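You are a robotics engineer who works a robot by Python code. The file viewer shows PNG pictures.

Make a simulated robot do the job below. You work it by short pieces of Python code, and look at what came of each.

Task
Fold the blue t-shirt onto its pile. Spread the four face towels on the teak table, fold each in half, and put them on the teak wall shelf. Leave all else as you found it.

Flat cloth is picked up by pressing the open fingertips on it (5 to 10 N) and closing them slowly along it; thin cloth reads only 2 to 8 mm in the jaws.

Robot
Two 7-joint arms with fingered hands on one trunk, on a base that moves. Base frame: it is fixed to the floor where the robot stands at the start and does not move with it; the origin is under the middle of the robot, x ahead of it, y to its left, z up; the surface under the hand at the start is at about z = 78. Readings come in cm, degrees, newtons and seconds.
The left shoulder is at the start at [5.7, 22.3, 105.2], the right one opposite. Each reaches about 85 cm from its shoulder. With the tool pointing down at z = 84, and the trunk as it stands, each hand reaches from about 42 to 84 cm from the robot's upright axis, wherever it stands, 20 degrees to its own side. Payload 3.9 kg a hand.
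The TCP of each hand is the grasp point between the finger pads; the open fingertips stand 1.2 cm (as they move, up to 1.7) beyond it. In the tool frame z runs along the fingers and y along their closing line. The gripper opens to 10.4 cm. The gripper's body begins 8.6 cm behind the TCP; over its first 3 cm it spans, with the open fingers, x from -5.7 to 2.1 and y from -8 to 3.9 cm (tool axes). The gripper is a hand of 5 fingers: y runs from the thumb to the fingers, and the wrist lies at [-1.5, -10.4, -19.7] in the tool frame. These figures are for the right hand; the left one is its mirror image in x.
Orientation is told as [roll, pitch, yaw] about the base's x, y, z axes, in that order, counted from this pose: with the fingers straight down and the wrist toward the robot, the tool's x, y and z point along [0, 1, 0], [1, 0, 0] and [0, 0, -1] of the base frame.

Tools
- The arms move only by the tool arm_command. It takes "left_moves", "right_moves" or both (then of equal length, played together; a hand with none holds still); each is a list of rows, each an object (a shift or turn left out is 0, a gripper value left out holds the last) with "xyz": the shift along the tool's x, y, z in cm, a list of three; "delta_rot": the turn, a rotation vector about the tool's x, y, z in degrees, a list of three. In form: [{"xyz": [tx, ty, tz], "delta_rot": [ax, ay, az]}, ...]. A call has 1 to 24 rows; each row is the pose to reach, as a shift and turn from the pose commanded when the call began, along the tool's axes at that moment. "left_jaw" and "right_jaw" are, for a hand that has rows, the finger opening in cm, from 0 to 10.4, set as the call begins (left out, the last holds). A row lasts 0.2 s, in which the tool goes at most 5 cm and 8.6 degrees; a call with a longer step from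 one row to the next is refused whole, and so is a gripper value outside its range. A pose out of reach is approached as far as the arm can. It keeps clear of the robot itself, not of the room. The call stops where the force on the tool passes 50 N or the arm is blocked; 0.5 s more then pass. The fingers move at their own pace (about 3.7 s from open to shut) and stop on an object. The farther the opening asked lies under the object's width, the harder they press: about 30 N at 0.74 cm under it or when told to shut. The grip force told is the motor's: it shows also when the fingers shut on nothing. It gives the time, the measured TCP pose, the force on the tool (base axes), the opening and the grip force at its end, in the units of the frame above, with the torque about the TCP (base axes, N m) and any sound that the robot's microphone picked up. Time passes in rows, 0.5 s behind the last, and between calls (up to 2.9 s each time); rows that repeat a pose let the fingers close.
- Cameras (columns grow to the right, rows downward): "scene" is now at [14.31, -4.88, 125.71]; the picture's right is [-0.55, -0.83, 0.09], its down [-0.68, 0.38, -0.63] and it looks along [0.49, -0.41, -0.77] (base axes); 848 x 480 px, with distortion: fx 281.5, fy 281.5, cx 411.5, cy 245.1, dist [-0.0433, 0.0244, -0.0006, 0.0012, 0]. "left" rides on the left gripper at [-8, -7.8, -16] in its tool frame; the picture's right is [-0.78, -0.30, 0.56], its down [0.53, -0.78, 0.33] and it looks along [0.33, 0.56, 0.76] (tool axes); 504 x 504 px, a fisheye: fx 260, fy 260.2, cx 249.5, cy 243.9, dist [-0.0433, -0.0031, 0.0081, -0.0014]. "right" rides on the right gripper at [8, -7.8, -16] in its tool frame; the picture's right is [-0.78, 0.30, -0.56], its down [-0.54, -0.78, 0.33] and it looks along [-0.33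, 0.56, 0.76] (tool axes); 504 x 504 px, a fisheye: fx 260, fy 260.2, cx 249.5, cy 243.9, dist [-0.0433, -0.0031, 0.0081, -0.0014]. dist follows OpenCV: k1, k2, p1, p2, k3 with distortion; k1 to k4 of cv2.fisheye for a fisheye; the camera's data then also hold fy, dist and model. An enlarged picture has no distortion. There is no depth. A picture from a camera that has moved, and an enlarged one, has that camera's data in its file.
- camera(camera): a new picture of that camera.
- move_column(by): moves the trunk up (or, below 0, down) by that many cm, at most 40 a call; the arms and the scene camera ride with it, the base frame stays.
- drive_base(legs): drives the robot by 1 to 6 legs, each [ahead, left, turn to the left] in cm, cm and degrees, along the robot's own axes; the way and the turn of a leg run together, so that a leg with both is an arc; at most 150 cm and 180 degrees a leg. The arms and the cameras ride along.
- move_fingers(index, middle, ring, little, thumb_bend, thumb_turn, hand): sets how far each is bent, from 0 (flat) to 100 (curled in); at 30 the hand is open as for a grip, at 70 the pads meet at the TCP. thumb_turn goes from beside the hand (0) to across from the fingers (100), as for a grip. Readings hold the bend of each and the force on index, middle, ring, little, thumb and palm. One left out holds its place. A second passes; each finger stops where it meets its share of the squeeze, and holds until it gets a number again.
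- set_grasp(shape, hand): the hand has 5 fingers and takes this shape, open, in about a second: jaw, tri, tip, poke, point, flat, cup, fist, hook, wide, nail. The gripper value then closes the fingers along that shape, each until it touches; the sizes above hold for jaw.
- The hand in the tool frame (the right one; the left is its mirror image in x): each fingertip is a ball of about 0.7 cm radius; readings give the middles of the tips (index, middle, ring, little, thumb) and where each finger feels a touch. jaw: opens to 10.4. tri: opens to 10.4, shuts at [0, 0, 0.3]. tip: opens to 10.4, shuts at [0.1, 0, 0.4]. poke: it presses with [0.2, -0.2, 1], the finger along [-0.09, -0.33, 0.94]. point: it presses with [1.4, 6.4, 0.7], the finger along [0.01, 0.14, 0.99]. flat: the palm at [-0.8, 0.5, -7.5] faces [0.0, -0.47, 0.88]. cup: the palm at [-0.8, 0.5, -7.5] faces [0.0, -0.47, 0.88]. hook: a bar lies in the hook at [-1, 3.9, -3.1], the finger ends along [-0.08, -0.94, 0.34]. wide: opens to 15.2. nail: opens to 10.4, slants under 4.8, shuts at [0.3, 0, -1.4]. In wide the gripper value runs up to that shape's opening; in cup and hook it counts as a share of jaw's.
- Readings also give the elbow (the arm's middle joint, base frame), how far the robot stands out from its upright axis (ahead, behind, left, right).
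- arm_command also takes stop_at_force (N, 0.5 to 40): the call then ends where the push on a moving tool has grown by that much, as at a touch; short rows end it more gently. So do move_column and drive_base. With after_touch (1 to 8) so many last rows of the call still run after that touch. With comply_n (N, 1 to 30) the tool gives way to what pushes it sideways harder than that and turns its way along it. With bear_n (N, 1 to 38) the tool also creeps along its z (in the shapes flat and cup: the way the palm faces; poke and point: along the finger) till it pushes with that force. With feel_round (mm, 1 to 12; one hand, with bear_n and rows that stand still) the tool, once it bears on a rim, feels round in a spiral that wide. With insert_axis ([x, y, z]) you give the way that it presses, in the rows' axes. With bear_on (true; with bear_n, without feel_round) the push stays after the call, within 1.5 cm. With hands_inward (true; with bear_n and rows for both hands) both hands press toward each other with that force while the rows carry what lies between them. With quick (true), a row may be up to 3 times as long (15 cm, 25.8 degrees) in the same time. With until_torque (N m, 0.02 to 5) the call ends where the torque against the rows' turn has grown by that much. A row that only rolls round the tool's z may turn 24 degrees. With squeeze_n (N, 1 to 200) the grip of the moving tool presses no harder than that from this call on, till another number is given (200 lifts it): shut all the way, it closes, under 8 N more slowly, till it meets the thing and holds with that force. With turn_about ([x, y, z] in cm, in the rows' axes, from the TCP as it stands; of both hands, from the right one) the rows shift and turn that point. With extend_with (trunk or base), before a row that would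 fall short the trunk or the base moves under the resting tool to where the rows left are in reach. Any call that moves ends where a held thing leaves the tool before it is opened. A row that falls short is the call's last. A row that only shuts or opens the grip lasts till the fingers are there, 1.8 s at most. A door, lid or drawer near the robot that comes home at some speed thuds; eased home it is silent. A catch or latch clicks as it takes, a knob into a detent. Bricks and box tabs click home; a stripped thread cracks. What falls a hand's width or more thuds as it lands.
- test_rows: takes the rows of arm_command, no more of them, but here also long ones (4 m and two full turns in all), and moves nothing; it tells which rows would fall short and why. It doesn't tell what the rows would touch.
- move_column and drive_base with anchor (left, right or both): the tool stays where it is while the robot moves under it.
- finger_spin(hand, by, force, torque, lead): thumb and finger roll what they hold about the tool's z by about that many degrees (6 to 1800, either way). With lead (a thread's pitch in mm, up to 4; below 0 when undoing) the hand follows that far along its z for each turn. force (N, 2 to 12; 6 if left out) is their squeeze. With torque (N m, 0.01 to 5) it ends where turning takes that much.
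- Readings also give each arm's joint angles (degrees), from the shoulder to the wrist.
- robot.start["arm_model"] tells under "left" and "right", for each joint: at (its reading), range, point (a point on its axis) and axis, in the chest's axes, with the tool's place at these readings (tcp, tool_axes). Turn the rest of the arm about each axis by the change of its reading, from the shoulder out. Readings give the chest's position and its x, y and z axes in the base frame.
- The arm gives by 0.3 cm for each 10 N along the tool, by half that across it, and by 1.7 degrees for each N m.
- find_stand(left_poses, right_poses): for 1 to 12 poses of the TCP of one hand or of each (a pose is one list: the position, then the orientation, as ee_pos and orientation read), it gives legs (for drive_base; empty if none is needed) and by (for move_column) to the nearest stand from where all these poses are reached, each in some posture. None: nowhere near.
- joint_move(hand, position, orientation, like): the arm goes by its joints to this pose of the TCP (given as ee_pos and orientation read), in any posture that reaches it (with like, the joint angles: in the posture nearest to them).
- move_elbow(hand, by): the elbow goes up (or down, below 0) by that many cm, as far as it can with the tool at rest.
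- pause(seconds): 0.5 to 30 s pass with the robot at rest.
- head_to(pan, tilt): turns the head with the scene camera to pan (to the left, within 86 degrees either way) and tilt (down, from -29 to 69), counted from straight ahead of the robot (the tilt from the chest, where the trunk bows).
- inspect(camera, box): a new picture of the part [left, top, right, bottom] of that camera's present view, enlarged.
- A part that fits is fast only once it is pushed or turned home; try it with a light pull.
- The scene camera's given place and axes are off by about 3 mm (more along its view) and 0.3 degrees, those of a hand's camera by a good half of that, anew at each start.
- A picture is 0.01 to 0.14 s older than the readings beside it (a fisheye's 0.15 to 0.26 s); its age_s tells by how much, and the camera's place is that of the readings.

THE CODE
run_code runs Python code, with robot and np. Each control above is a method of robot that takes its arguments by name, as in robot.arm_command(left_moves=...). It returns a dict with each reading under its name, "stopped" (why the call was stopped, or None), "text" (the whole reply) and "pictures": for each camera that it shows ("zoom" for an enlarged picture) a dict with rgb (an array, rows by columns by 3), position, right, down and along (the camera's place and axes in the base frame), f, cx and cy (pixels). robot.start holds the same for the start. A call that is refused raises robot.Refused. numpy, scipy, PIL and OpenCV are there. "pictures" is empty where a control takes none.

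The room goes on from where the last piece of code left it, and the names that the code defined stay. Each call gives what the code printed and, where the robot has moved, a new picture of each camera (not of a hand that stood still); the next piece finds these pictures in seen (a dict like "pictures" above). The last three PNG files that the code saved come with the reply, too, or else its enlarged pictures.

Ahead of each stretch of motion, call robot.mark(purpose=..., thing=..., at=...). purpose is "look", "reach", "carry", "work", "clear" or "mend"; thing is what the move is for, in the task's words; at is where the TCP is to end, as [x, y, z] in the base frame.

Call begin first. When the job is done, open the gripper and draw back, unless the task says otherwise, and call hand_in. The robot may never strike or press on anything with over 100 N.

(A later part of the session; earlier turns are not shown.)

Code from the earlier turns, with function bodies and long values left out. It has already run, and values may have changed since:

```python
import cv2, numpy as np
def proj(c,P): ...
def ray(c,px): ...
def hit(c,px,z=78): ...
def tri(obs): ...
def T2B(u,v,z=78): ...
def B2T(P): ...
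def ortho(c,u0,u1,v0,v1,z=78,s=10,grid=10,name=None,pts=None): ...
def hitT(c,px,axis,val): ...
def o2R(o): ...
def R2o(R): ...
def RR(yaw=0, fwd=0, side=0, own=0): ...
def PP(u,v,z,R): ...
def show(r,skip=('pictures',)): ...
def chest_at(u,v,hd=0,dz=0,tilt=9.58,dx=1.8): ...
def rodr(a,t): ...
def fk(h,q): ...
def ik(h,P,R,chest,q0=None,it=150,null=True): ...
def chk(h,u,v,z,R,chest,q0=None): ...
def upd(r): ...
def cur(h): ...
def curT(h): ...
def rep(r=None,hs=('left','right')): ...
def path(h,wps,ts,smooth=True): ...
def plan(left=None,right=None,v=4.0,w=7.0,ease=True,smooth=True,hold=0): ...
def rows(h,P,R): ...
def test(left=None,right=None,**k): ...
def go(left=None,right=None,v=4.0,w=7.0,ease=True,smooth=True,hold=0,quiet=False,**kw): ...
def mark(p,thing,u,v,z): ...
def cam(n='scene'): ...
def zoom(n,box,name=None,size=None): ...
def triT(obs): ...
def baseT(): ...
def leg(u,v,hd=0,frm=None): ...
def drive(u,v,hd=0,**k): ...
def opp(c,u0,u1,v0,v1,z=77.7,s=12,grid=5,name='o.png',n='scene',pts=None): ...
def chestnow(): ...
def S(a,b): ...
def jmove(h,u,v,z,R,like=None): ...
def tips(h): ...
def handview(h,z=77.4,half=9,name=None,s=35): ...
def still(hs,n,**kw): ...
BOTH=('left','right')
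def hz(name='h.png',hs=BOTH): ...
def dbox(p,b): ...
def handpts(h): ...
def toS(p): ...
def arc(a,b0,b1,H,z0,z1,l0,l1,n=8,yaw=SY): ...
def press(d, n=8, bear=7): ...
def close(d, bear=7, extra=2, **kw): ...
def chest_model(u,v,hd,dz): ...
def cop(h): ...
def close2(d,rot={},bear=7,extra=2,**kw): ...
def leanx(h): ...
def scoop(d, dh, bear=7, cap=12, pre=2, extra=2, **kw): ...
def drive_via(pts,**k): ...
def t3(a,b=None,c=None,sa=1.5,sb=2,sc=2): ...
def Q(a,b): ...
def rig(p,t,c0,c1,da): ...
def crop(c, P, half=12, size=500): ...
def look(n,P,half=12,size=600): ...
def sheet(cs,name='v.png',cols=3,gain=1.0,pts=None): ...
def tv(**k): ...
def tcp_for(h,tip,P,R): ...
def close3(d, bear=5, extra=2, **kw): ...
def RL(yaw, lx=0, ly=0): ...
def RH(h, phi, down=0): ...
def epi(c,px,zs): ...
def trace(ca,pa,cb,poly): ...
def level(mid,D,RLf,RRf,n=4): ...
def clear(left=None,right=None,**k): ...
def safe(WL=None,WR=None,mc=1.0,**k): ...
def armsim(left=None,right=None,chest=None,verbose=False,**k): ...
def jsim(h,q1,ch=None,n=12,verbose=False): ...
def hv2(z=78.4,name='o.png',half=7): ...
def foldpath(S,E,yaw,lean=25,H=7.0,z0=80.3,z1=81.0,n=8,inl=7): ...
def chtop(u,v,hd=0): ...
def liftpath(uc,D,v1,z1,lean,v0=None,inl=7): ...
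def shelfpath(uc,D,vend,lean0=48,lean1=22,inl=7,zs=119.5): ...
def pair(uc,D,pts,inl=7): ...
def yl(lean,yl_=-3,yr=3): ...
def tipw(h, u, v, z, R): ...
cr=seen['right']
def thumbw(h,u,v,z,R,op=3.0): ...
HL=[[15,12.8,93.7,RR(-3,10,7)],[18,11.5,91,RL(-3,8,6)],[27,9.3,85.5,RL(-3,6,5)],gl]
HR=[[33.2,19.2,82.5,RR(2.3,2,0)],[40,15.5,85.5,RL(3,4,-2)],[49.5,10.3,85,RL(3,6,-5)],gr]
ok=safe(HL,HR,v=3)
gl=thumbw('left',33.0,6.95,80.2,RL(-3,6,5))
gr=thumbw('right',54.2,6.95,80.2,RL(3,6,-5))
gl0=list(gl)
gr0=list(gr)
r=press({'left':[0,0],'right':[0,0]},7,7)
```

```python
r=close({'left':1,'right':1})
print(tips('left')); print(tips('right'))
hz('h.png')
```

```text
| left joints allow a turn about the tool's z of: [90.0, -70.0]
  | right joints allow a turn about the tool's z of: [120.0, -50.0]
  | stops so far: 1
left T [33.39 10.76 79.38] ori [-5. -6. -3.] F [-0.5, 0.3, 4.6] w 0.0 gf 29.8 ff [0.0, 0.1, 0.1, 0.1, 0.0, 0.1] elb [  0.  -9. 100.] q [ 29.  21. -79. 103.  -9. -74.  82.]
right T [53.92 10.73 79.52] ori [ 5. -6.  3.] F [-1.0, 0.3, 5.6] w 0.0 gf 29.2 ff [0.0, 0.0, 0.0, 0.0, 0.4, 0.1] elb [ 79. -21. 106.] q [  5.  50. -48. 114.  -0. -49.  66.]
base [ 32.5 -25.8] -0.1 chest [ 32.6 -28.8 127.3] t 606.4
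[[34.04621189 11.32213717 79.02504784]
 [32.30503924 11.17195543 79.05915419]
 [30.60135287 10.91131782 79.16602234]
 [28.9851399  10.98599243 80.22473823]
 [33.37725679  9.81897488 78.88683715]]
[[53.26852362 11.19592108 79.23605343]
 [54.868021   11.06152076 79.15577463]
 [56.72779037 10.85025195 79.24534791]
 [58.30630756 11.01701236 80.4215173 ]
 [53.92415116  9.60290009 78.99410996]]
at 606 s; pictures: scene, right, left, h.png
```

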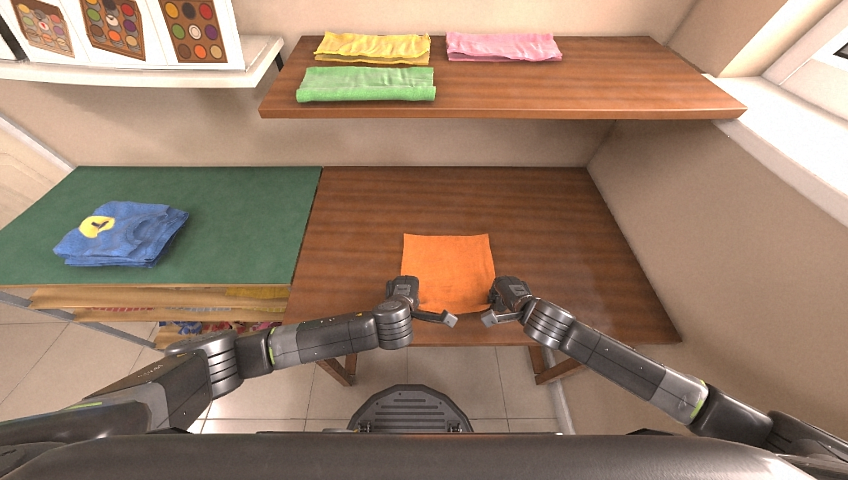

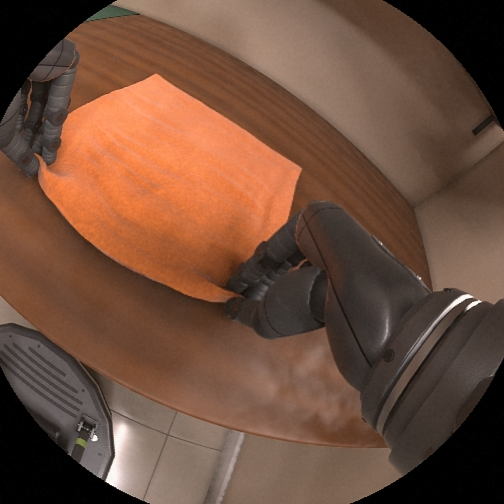

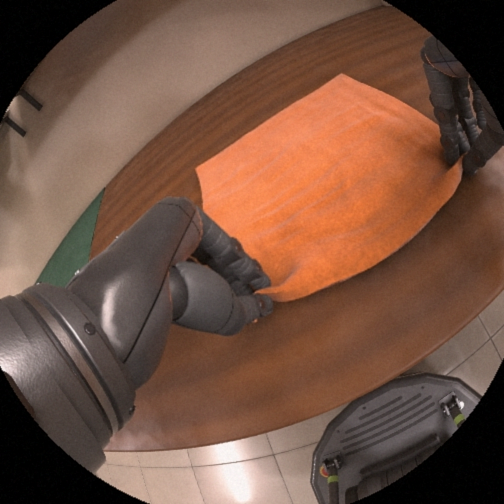

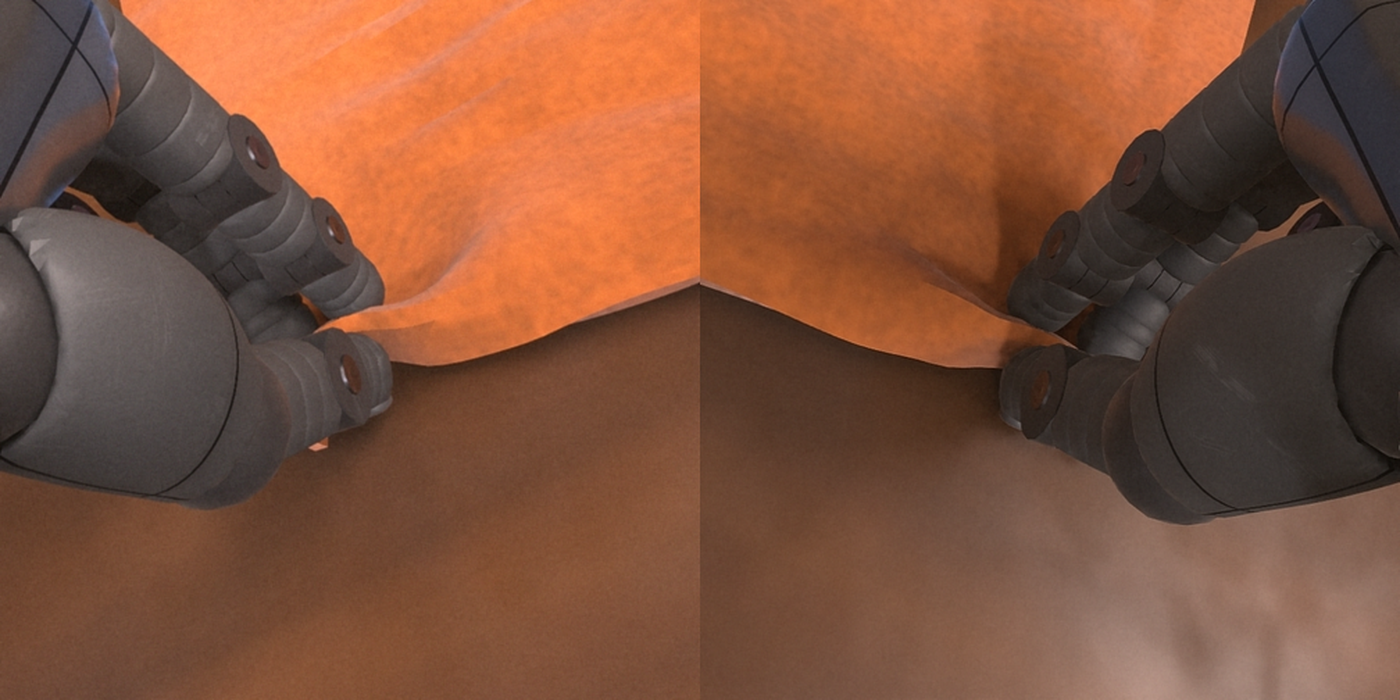

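```python
def arcw(pts,ul=33.25,ur=54.05):
    return [[ul,v,z,RL(-3,l,5)] for v,z,l in pts],[[ur,v,z,RL(3,l,-5)] for v,z,l in pts]
A1L,A1R=arcw([(11.1,81.8,6),(12.6,84.6,5),(16,86.3,0),(20,86.6,-7),(24,85.2,-14)])
A2L,A2R=arcw([(27.4,83,-20),(30.4,81.1,-23)])
print(armsim(A1L+A2L,A1R+A2R,v=1.8)); ok=safe(A1L+A2L,A1R+A2R,v=1.8)
if ok:
    mark('work','orange face towel',54.05,30.4,81.1)
    r=go(A1L,A1R,v=1.8)
    opp(cam(),22,64,4,40,z=78.3,s=26,name='a.png')
    hz('h.png')
```

```text
left arm {} end elb [ 15.   3. 111.] q [ 58.  -6. -61.  30.  44. -63.  34.] marg 17
right arm {} end elb [ 66.   0. 109.] q [ 52.  22. -53.  50.  51. -66.  19.] marg 45
8.6
left {}
right {}
N 17 ['every row is in reach']
  | left joints allow a turn about the tool's z of: [90.0, -70.0]
  | right joints allow a turn about the tool's z of: [120.0, -90.0]
  | stops so far: 1
left T [33.23 24.06 84.78] ori [-5. 14. -3.] F [-0.4, -1.2, -0.3] w 0.0 gf 29.7 ff [0.0, 0.0, 0.0, 0.0, 0.0, 0.0] elb [  6.   0. 106.] q [ 48.  11. -65.  77.  31. -75.  56.]
right T [54.01 24.2  84.8 ] ori [ 5. 14.  3.] F [0.2, 0.7, 0.0] w 0.0 gf 29.6 ff [0.1, 0.0, 0.0, 0.1, 0.1, 0.0] elb [ 74.  -7. 107.] q [ 39.  37. -50.  87.  43. -69.  36.]
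base [ 32.5 -25.8] -0.1 chest [ 32.6 -28.4 127.3] t 609.7
at 610 s; pictures: scene, right, left, a.png, h.png
```

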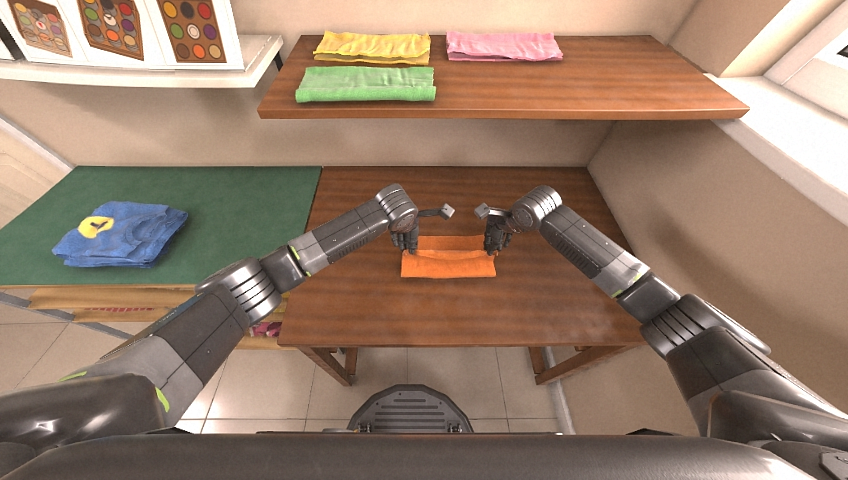

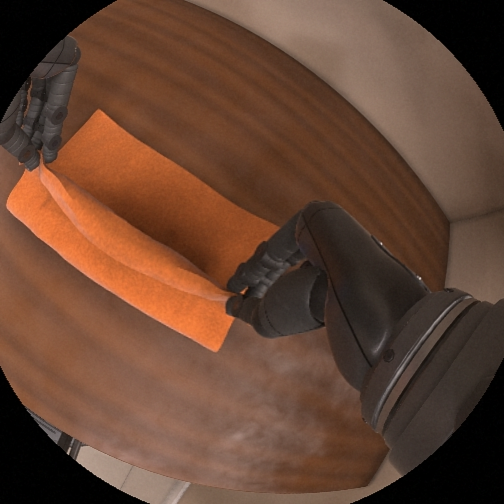

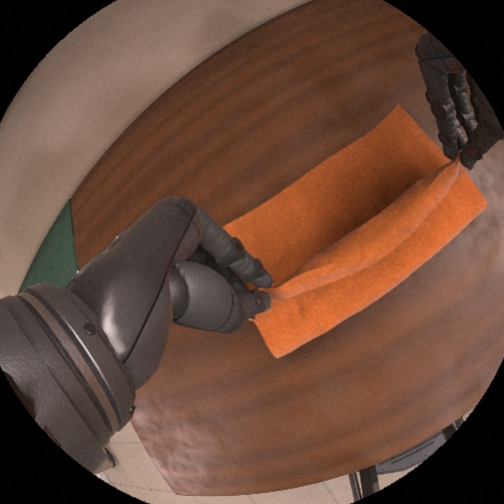

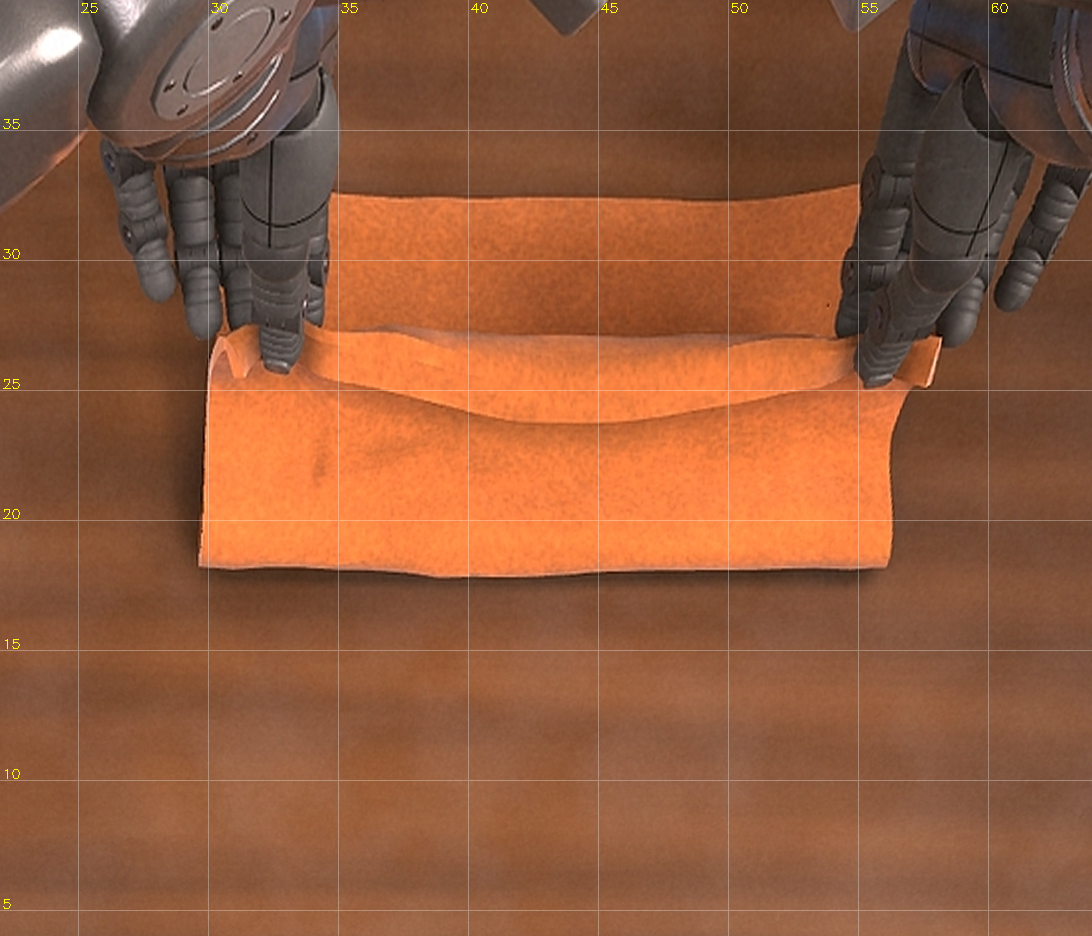

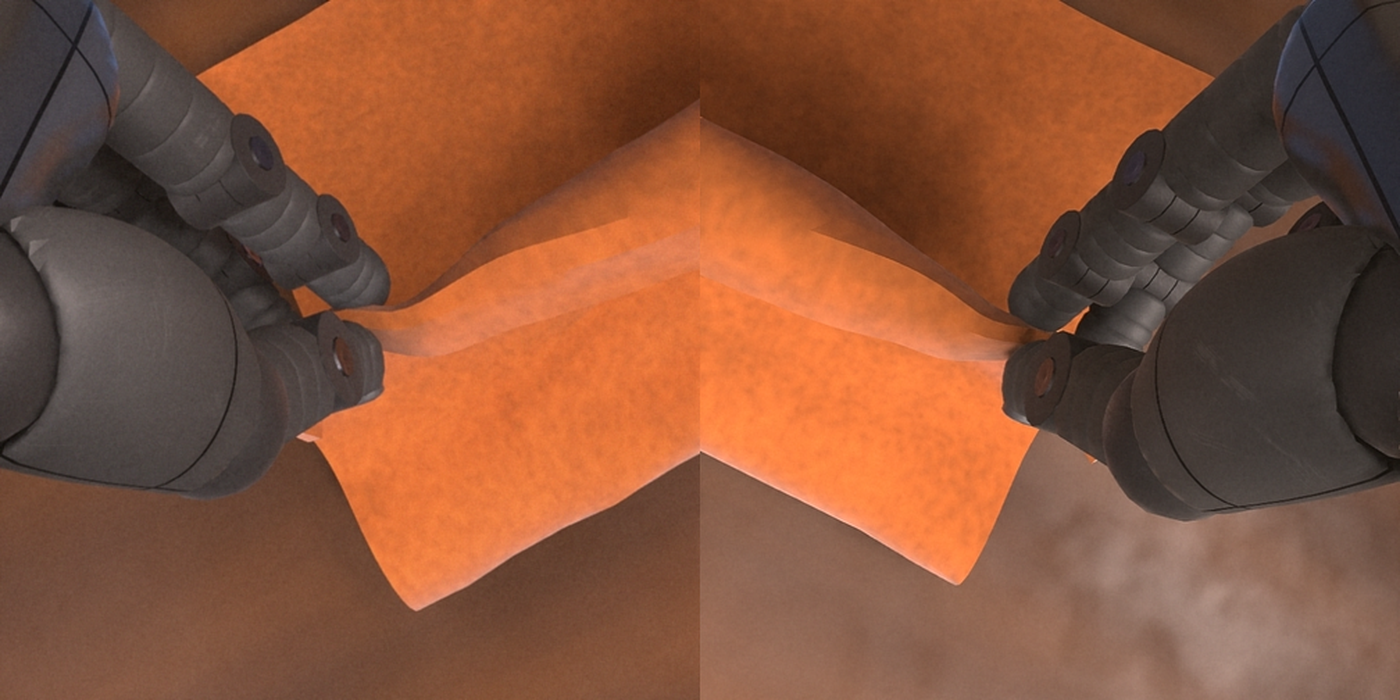

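```python
A2L,A2R=arcw([(27.3,83,-20),(30.3,81.1,-23)])
r=go(A2L,A2R,v=1.5)
opp(cam(),22,64,12,42,z=78.6,s=26,name='a.png')
hz('h.png')
print(tips('left')); print(tips('right'))
```

```text
| left joints allow a turn about the tool's z of: [30.0, -20.0]
  | right joints allow a turn about the tool's z of: [60.0, -40.0]
  | stops so far: 1
left T [33.22 30.21 81.12] ori [-5. 23. -3.] F [-0.6, -1.8, -0.2] w 0.0 gf 29.7 ff [0.0, 0.1, 0.0, 0.0, 0.1, 0.0] elb [ 14.   3. 111.] q [ 58.  -3. -64.  36.  44. -64.  37.]
right T [54.05 30.22 81.07] ori [ 4. 23.  3.] F [0.0, 0.6, 0.5] w 0.0 gf 30.0 ff [0.0, 0.0, 0.1, 0.1, 0.1, 0.1] elb [ 66.  -0. 108.] q [ 50.  23. -51.  54.  48. -68.  20.]
base [ 32.5 -25.8] -0.1 chest [ 32.6 -28.3 127.4] t 612.0
[[33.95157016 30.53826708 80.51981487]
 [31.92064563 30.29531152 80.51555693]
 [30.42296203 30.26812346 80.9354434 ]
 [28.83770584 30.86354834 81.86873437]
 [33.10526421 29.32117262 81.03259874]]
[[53.40617722 30.48050233 80.57621338]
 [54.98630183 30.37339781 80.62850917]
 [56.86100405 30.21438668 80.85808927]
 [58.40363345 30.94851864 81.8501804 ]
 [54.05776932 28.97820803 81.16327349]]
at 612 s; pictures: scene, right, left, a.png, h.png
```

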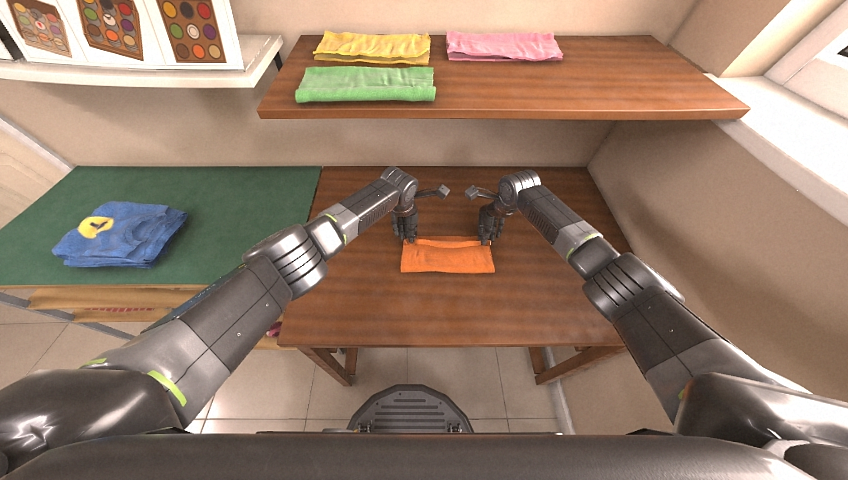

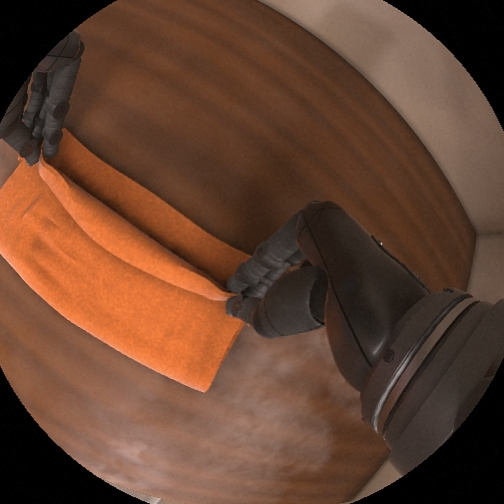

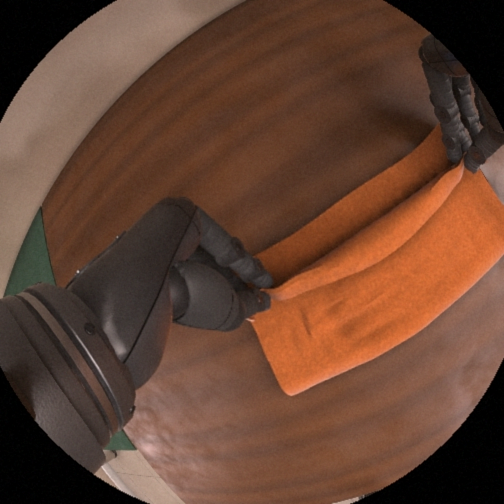

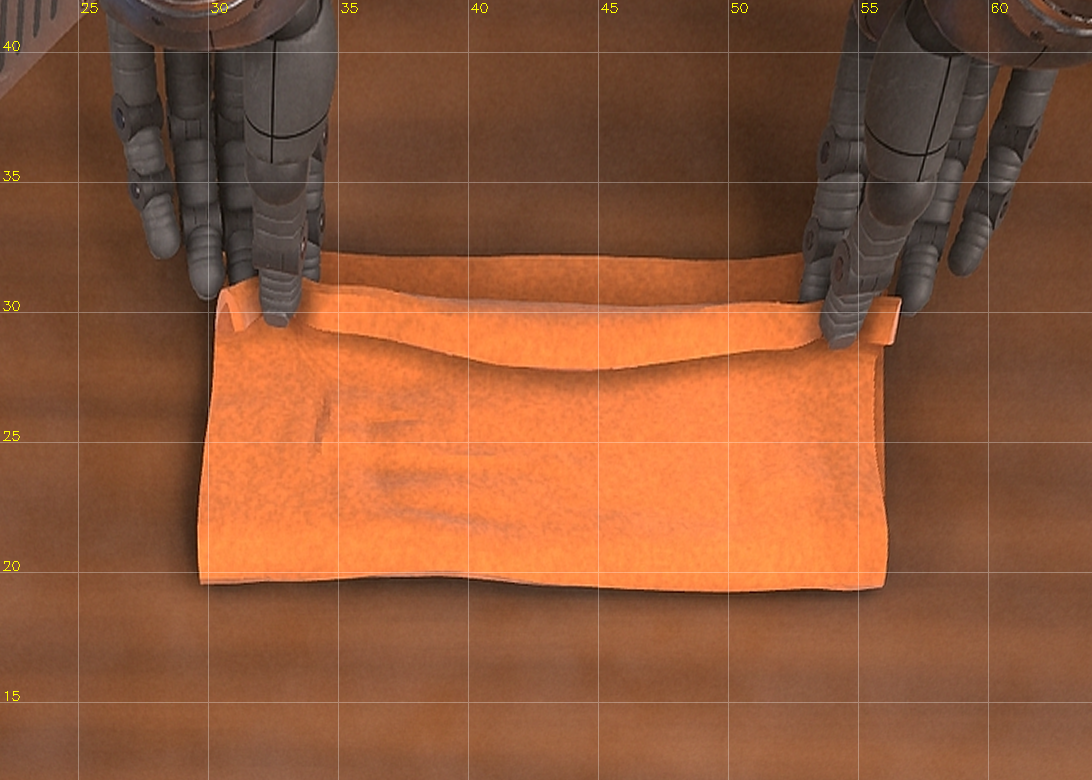

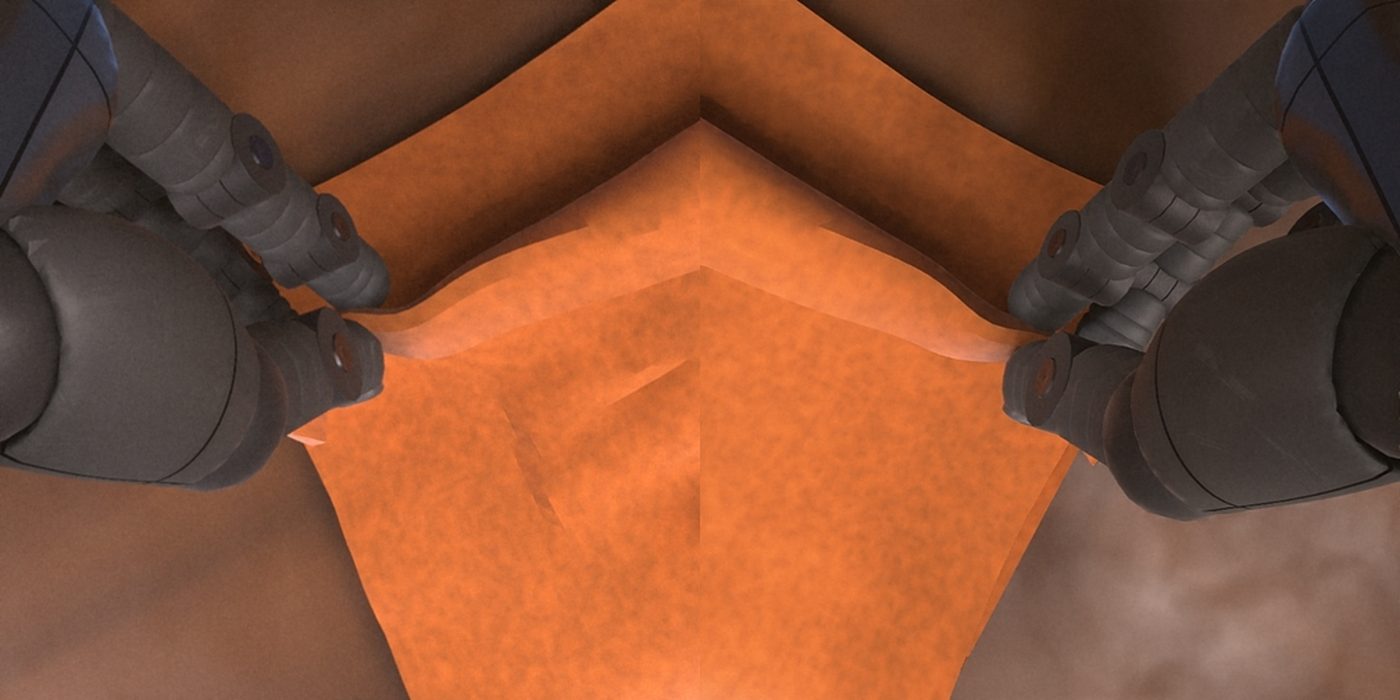

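```python
mark('clear','orange face towel',54.05,33.5,85)
r=still(BOTH,3,left_jaw=2.7,right_jaw=2.7)
opp(cam(),22,64,12,42,z=78.6,s=26,name='a.png')
print(tips('left')); print(tips('right'))
```

```text
| left joints allow a turn about the tool's z of: [30.0, -20.0]
  | right joints allow a turn about the tool's z of: [60.0, -40.0]
  | stops so far: 1
left T [33.19 30.22 81.12] ori [-5. 23. -3.] F [-0.3, -1.2, -0.3] w 2.76 gf 0.0 ff [0.0, 0.0, 0.0, 0.0, 0.1, 0.1] elb [ 14.   3. 111.] q [ 58.  -3. -64.  36.  44. -64.  37.]
right T [54.06 30.22 81.11] ori [ 4. 23.  3.] F [-0.2, 0.1, 0.4] w 2.74 gf 0.0 ff [0.0, 0.0, 0.1, 0.0, 0.0, 0.0] elb [ 66.  -0. 108.] q [ 50.  23. -51.  54.  48. -68.  20.]
base [ 32.5 -25.8] -0.1 chest [ 32.6 -28.3 127.4] t 613.4
[[33.93347114 31.9582489  79.99821722]
 [32.28034132 32.00557966 79.853229  ]
 [30.50705846 32.19336875 80.13018238]
 [28.91714115 32.89025731 81.02007524]
 [33.07608189 28.13437528 81.67138016]]
[[53.42022602 31.92807035 79.88821599]
 [55.0507338  32.01527613 79.85445922]
 [56.80713947 32.17470543 80.0540123 ]
 [58.36937234 33.02860064 81.07002973]
 [54.14832051 28.08681826 81.77181912]]
at 613 s; pictures: scene, right, left, a.png
```

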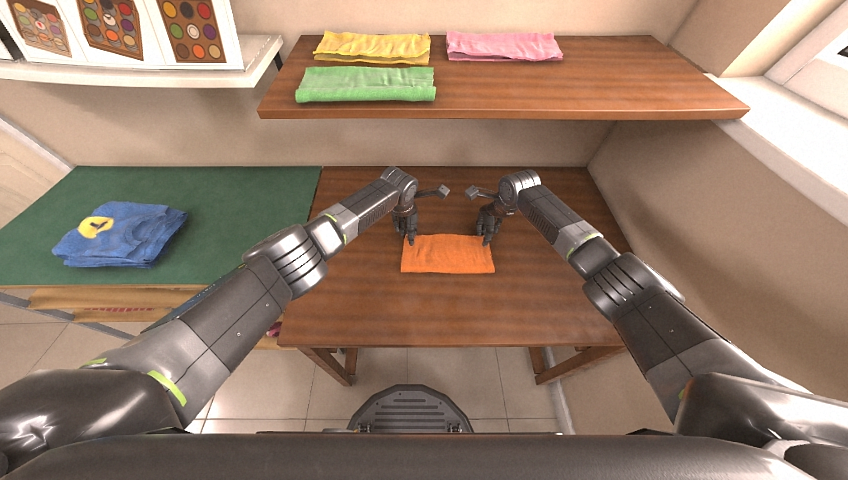

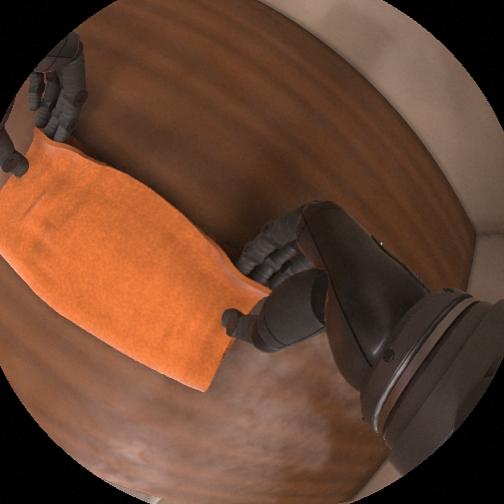

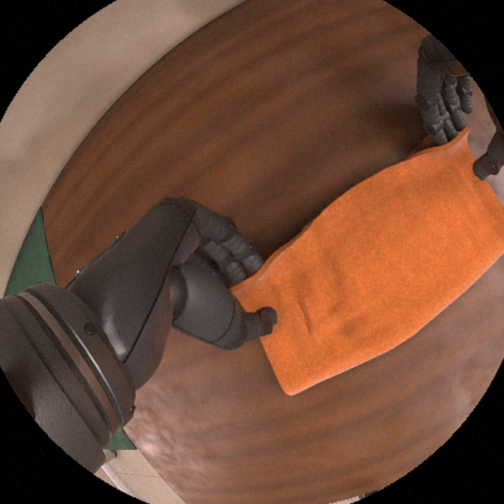

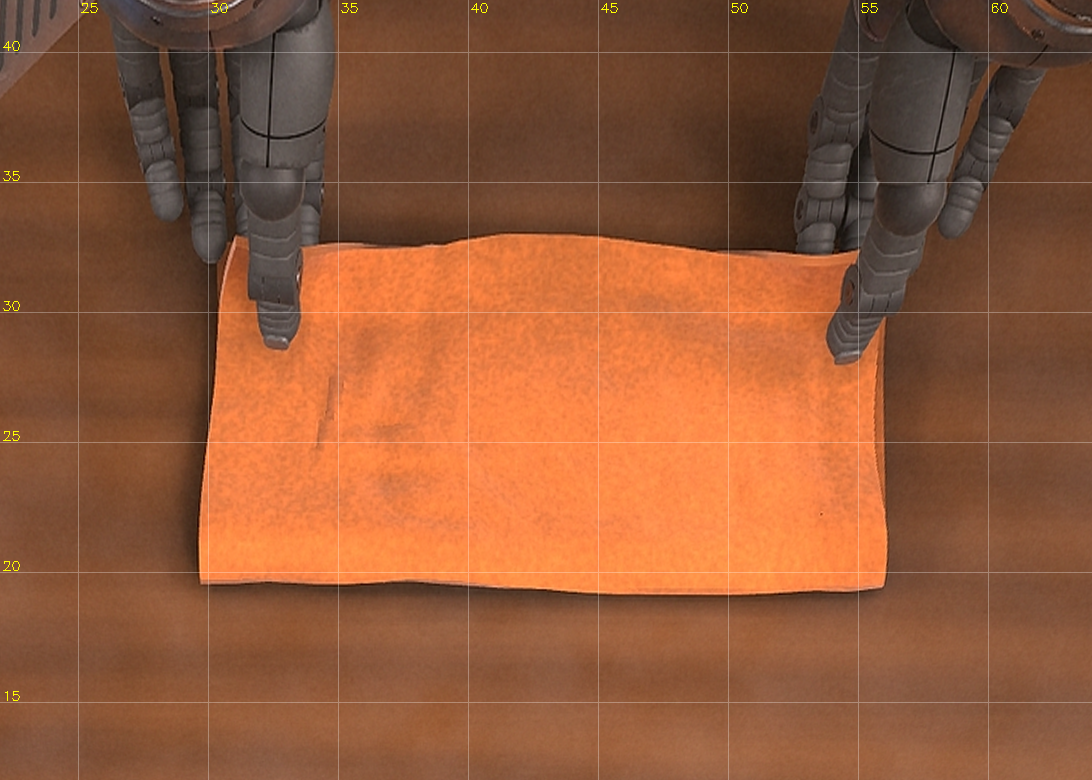

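```python
WL_,WR_=arcw([(31.8,81.4,-20),(32.8,83.2,-15),(30.5,85.4,-7),(25,84.8,3)])
gl=thumbw('left',32.9,19.3,82.6,RL(-3,7,5),3.3); gr=thumbw('right',54.1,19.2,82.6,RL(3,7,-5),3.3)
WL_.append(gl); WR_.append(gr)
print(armsim(WL_,WR_,v=2.2)); ok=safe(WL_,WR_,v=2.2)
if ok:
    mark('reach','orange face towel',gr[0],gr[1],79.6)
    r=go(WL_,WR_,v=2.2,left_jaw=3.3,right_jaw=3.3)
    opp(cam(),22,64,12,42,z=78.6,s=26,name='a.png')
    hv2(z=78.9,name='o.png')
    print(tips('left')); print(tips('right'))
```

```text
left arm {} end elb [  2.  -3. 104.] q [ 40.  18. -75.  92.   3. -67.  76.] marg 41
right arm {} end elb [ 76. -15. 105.] q [ 21.  44. -47. 102.  15. -49.  52.] marg 42
8.0
left {'teak': (4.8, 'wrist')}
right {'teak': (4.8, 'wrist')}
N 9 ['every row is in reach']
  | left joints allow a turn about the tool's z of: [60.0, -90.0]
  | right joints allow a turn about the tool's z of: [200.0, -40.0]
  | stops so far: 1
left T [33.05 21.51 82.71] ori [-5. -7. -3.] F [0.2, 0.6, -0.6] w 3.27 gf 0.0 ff [0.0, 0.0, 0.0, 0.0, 0.1, 0.0] elb [  1.  -3. 104.] q [ 41.  19. -76.  92.   4. -67.  77.]
right T [54.02 21.54 82.63] ori [ 5. -7.  3.] F [-0.1, 0.1, 0.2] w 3.2 gf 0.0 ff [0.1, 0.0, 0.1, 0.1, 0.0, 0.0] elb [ 77. -15. 105.] q [ 21.  44. -47. 102.  16. -49.  51.]
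base [ 32.5 -25.8] -0.1 chest [ 32.6 -28.5 127.3] t 615.9
[[33.86270361 23.89696933 82.58132981]
 [32.11938712 24.01478458 82.47147907]
 [30.3519976  24.10180508 82.70972626]
 [28.87210765 24.23908475 83.9030745 ]
 [32.97788013 19.09823378 82.11945915]]
[[53.28688171 23.94841558 82.55587575]
 [55.00204586 23.9723793  82.40019115]
 [56.65250763 24.1649567  82.65472971]
 [58.2836633  24.18560145 83.90273011]
 [54.13647112 19.29472822 82.05528428]]
at 616 s; pictures: scene, right, left, a.png, o.png
```

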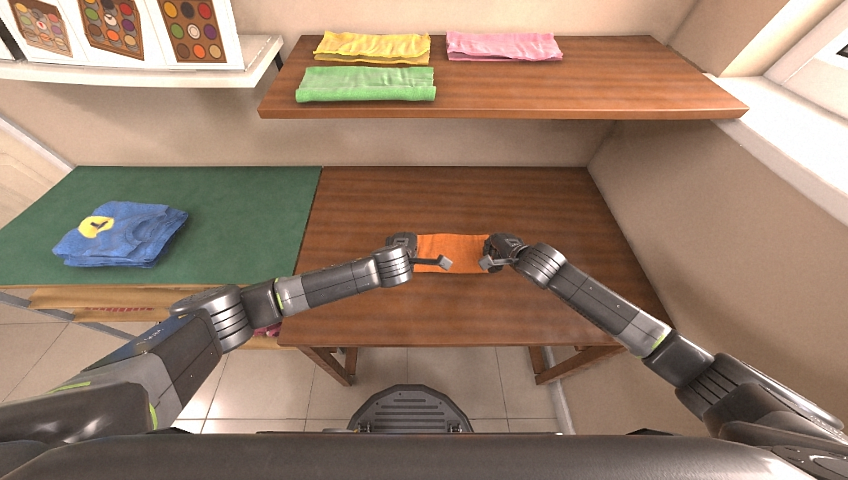

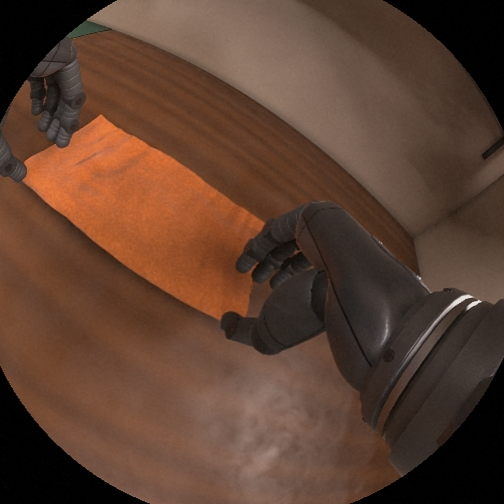

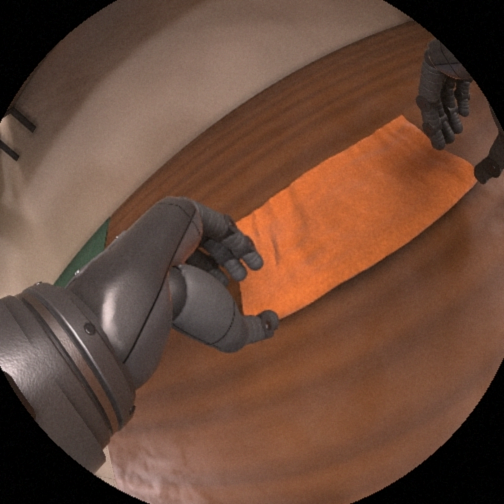

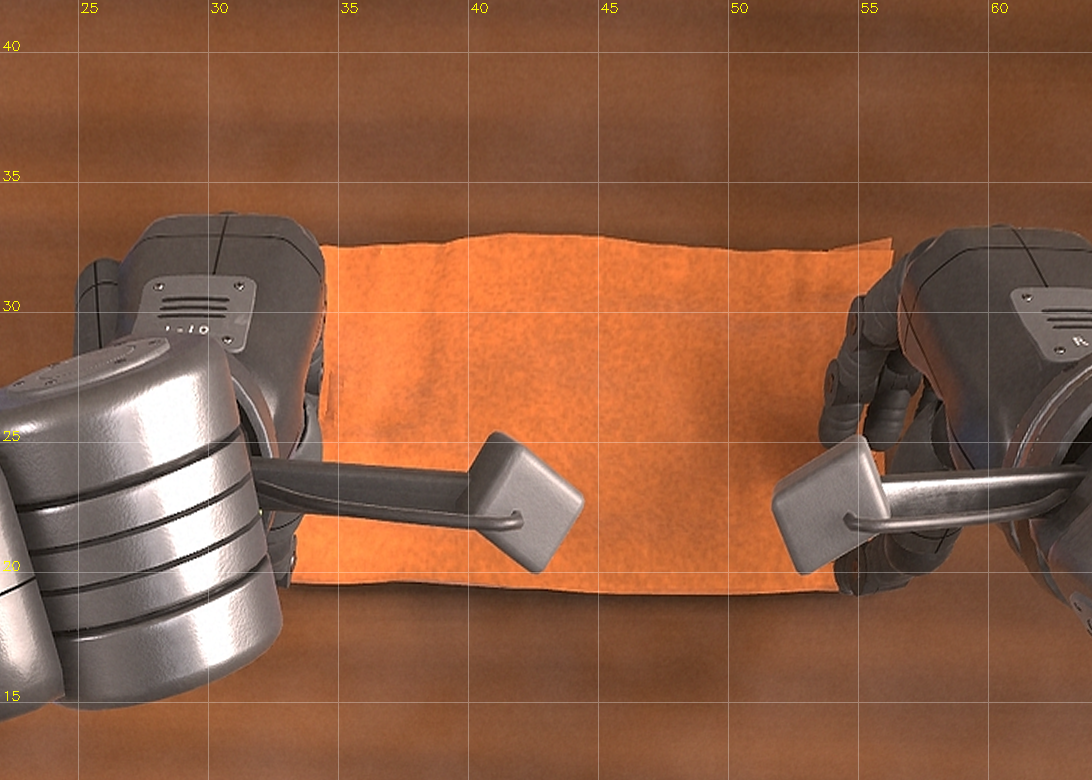

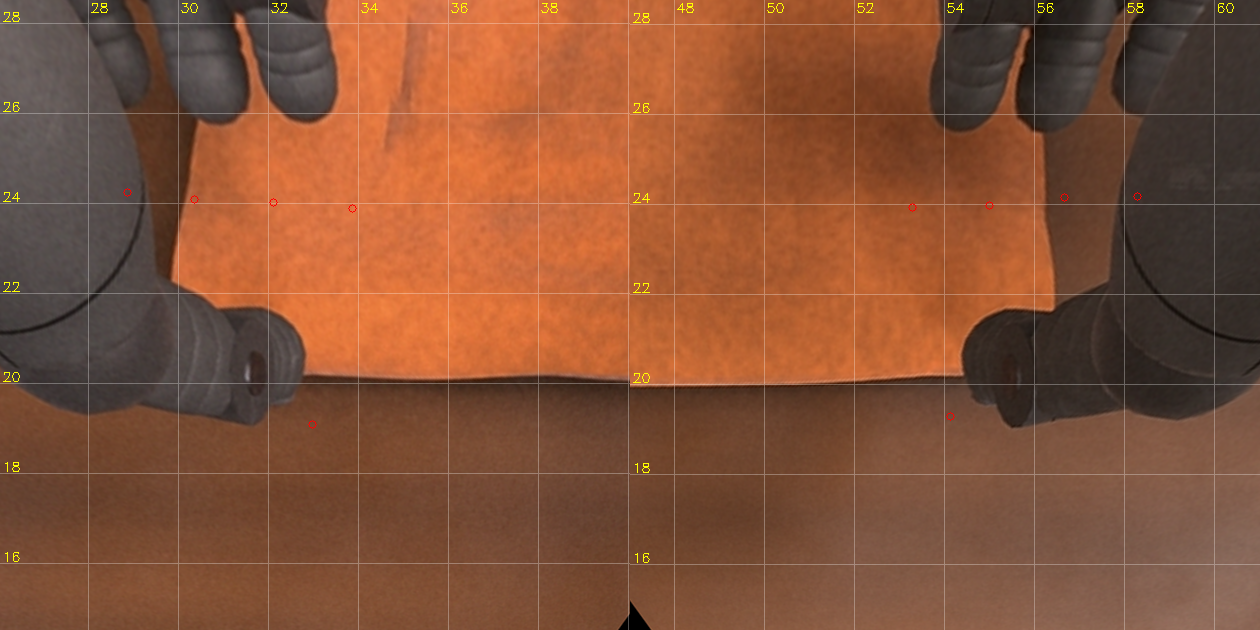

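```python
gl=thumbw('left',32.7,19.25,80.3,RL(-3,7,5),3.3); gr=thumbw('right',54.1,19.2,80.3,RL(3,7,-5),3.3)
r=go([gl],[gr],v=0.9,quiet=True)
r=press({'left':[0,0],'right':[0,0]},7,7)
print(tips('left')); print(tips('right'))
hv2(z=78.9,name='o.png')
```

```text
| left joints allow a turn about the tool's z of: [60.0, -80.0]
  | right joints allow a turn about the tool's z of: [190.0, -30.0]
  | stops so far: 1
left T [32.88 21.71 79.45] ori [-5. -7. -3.] F [-0.2, 2.4, 6.7] w 3.36 gf 0.0 ff [0.0, 0.0, 0.0, 0.0, 3.7, 0.1] elb [  2.  -4. 103.] q [ 39.  17. -77.  86.   1. -63.  78.]
right T [53.94 21.64 79.61] ori [ 5. -7.  3.] F [-1.9, -0.3, 7.2] w 3.29 gf 0.0 ff [0.1, 0.1, 0.0, 0.1, 2.9, 0.1] elb [ 76. -15. 104.] q [ 20.  42. -48.  96.  13. -45.  52.]
base [ 32.5 -25.8] -0.1 chest [ 32.5 -28.7 127.3] t 619.1
[[33.60693439 24.03067364 79.4367847 ]
 [31.92601109 24.20658104 79.22499833]
 [30.16008707 24.27886595 79.47854761]
 [28.68942618 24.40167114 80.68481268]
 [32.82089604 19.29786423 78.8547548 ]]
[[53.09306099 23.88911031 79.5461967 ]
 [54.92840551 24.07171345 79.39041939]
 [56.57851498 24.26302232 79.64817827]
 [58.20775716 24.27884549 80.89874596]
 [54.11774352 19.16675796 79.0251266 ]]
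at 619 s; pictures: scene, right, left, o.png
```

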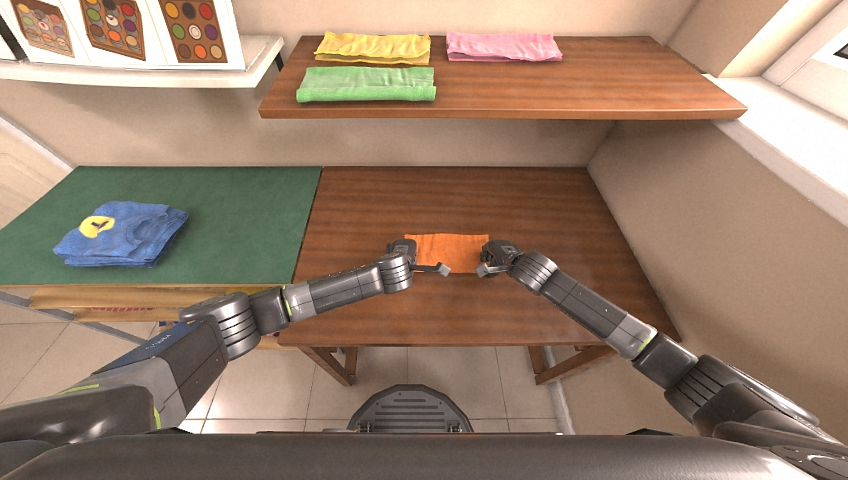

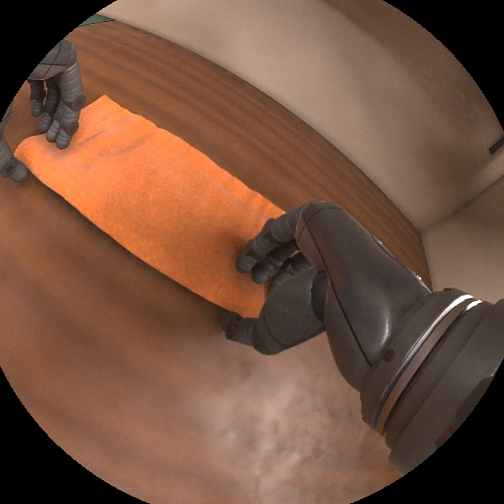

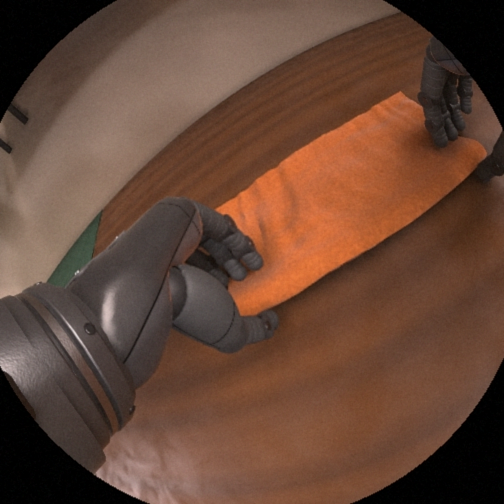

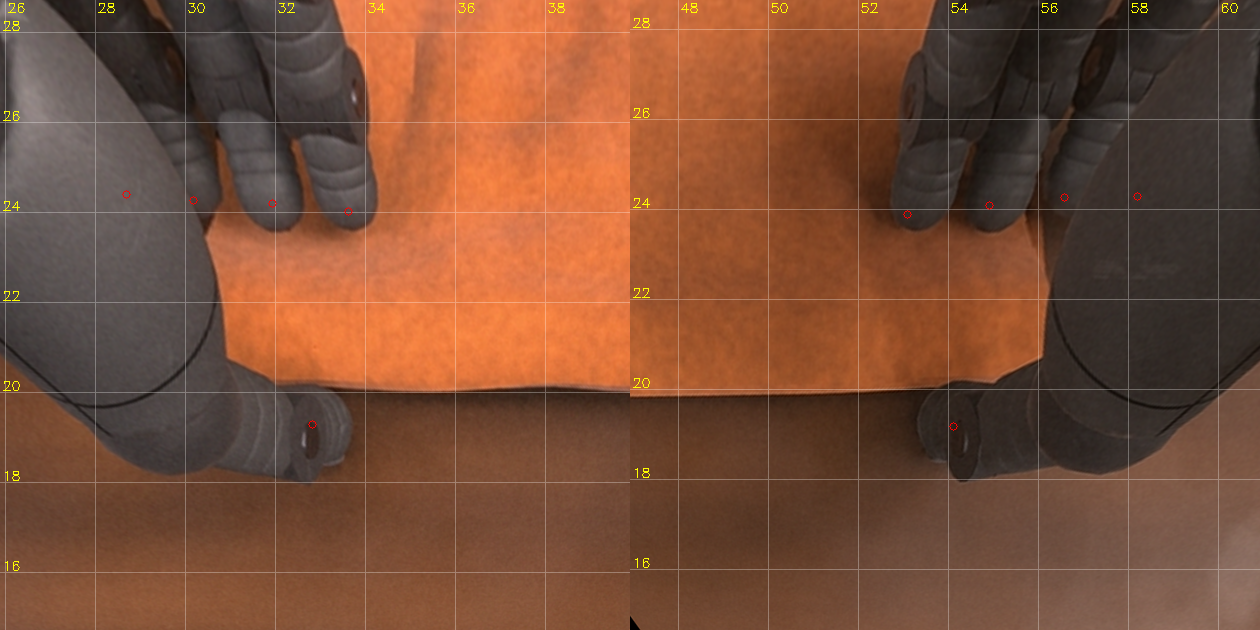

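```python
r=scoop({'left':1,'right':1},{'left':-0.4,'right':-0.4},cap=10,pre=0)
print(tips('left')); print(tips('right'))
hz('h.png')
```

```text
| left joints allow a turn about the tool's z of: [140.0, -80.0]
  | right joints allow a turn about the tool's z of: [190.0, -30.0]
  | stops so far: 1
left T [33.04 23.41 79.59] ori [ -5. -10.  -2.] F [0.0, -0.6, 5.3] w 0.0 gf 30.3 ff [0.0, 0.0, 0.0, 0.0, 0.1, 0.1] elb [  3.  -4. 103.] q [ 39.  16. -76.  83.  -3. -60.  79.]
right T [53.79 23.3  79.72] ori [  5. -10.   3.] F [-1.2, 0.2, 6.7] w 0.0 gf 30.3 ff [0.0, 0.0, 0.0, 0.0, 0.0, 0.0] elb [ 75. -14. 103.] q [ 20.  40. -48.  94.  10. -42.  53.]
base [ 32.5 -25.8] -0.1 chest [ 32.5 -28.7 127.3] t 621.3
[[33.5652215  23.67057607 79.25696528]
 [31.95767247 23.83578254 79.12320087]
 [30.38414849 23.58615145 79.3689784 ]
 [28.65066805 23.69335259 80.44673232]
 [33.06004243 22.1700472  78.95795489]]
[[53.21738803 23.73352817 79.46463829]
 [54.72243258 23.99813929 79.39377319]
 [56.49970557 23.41530689 79.36203807]
 [58.11230067 23.58563862 80.57983285]
 [53.79987871 22.26947569 79.23278722]]
at 622 s; pictures: scene, right, left, h.png
```

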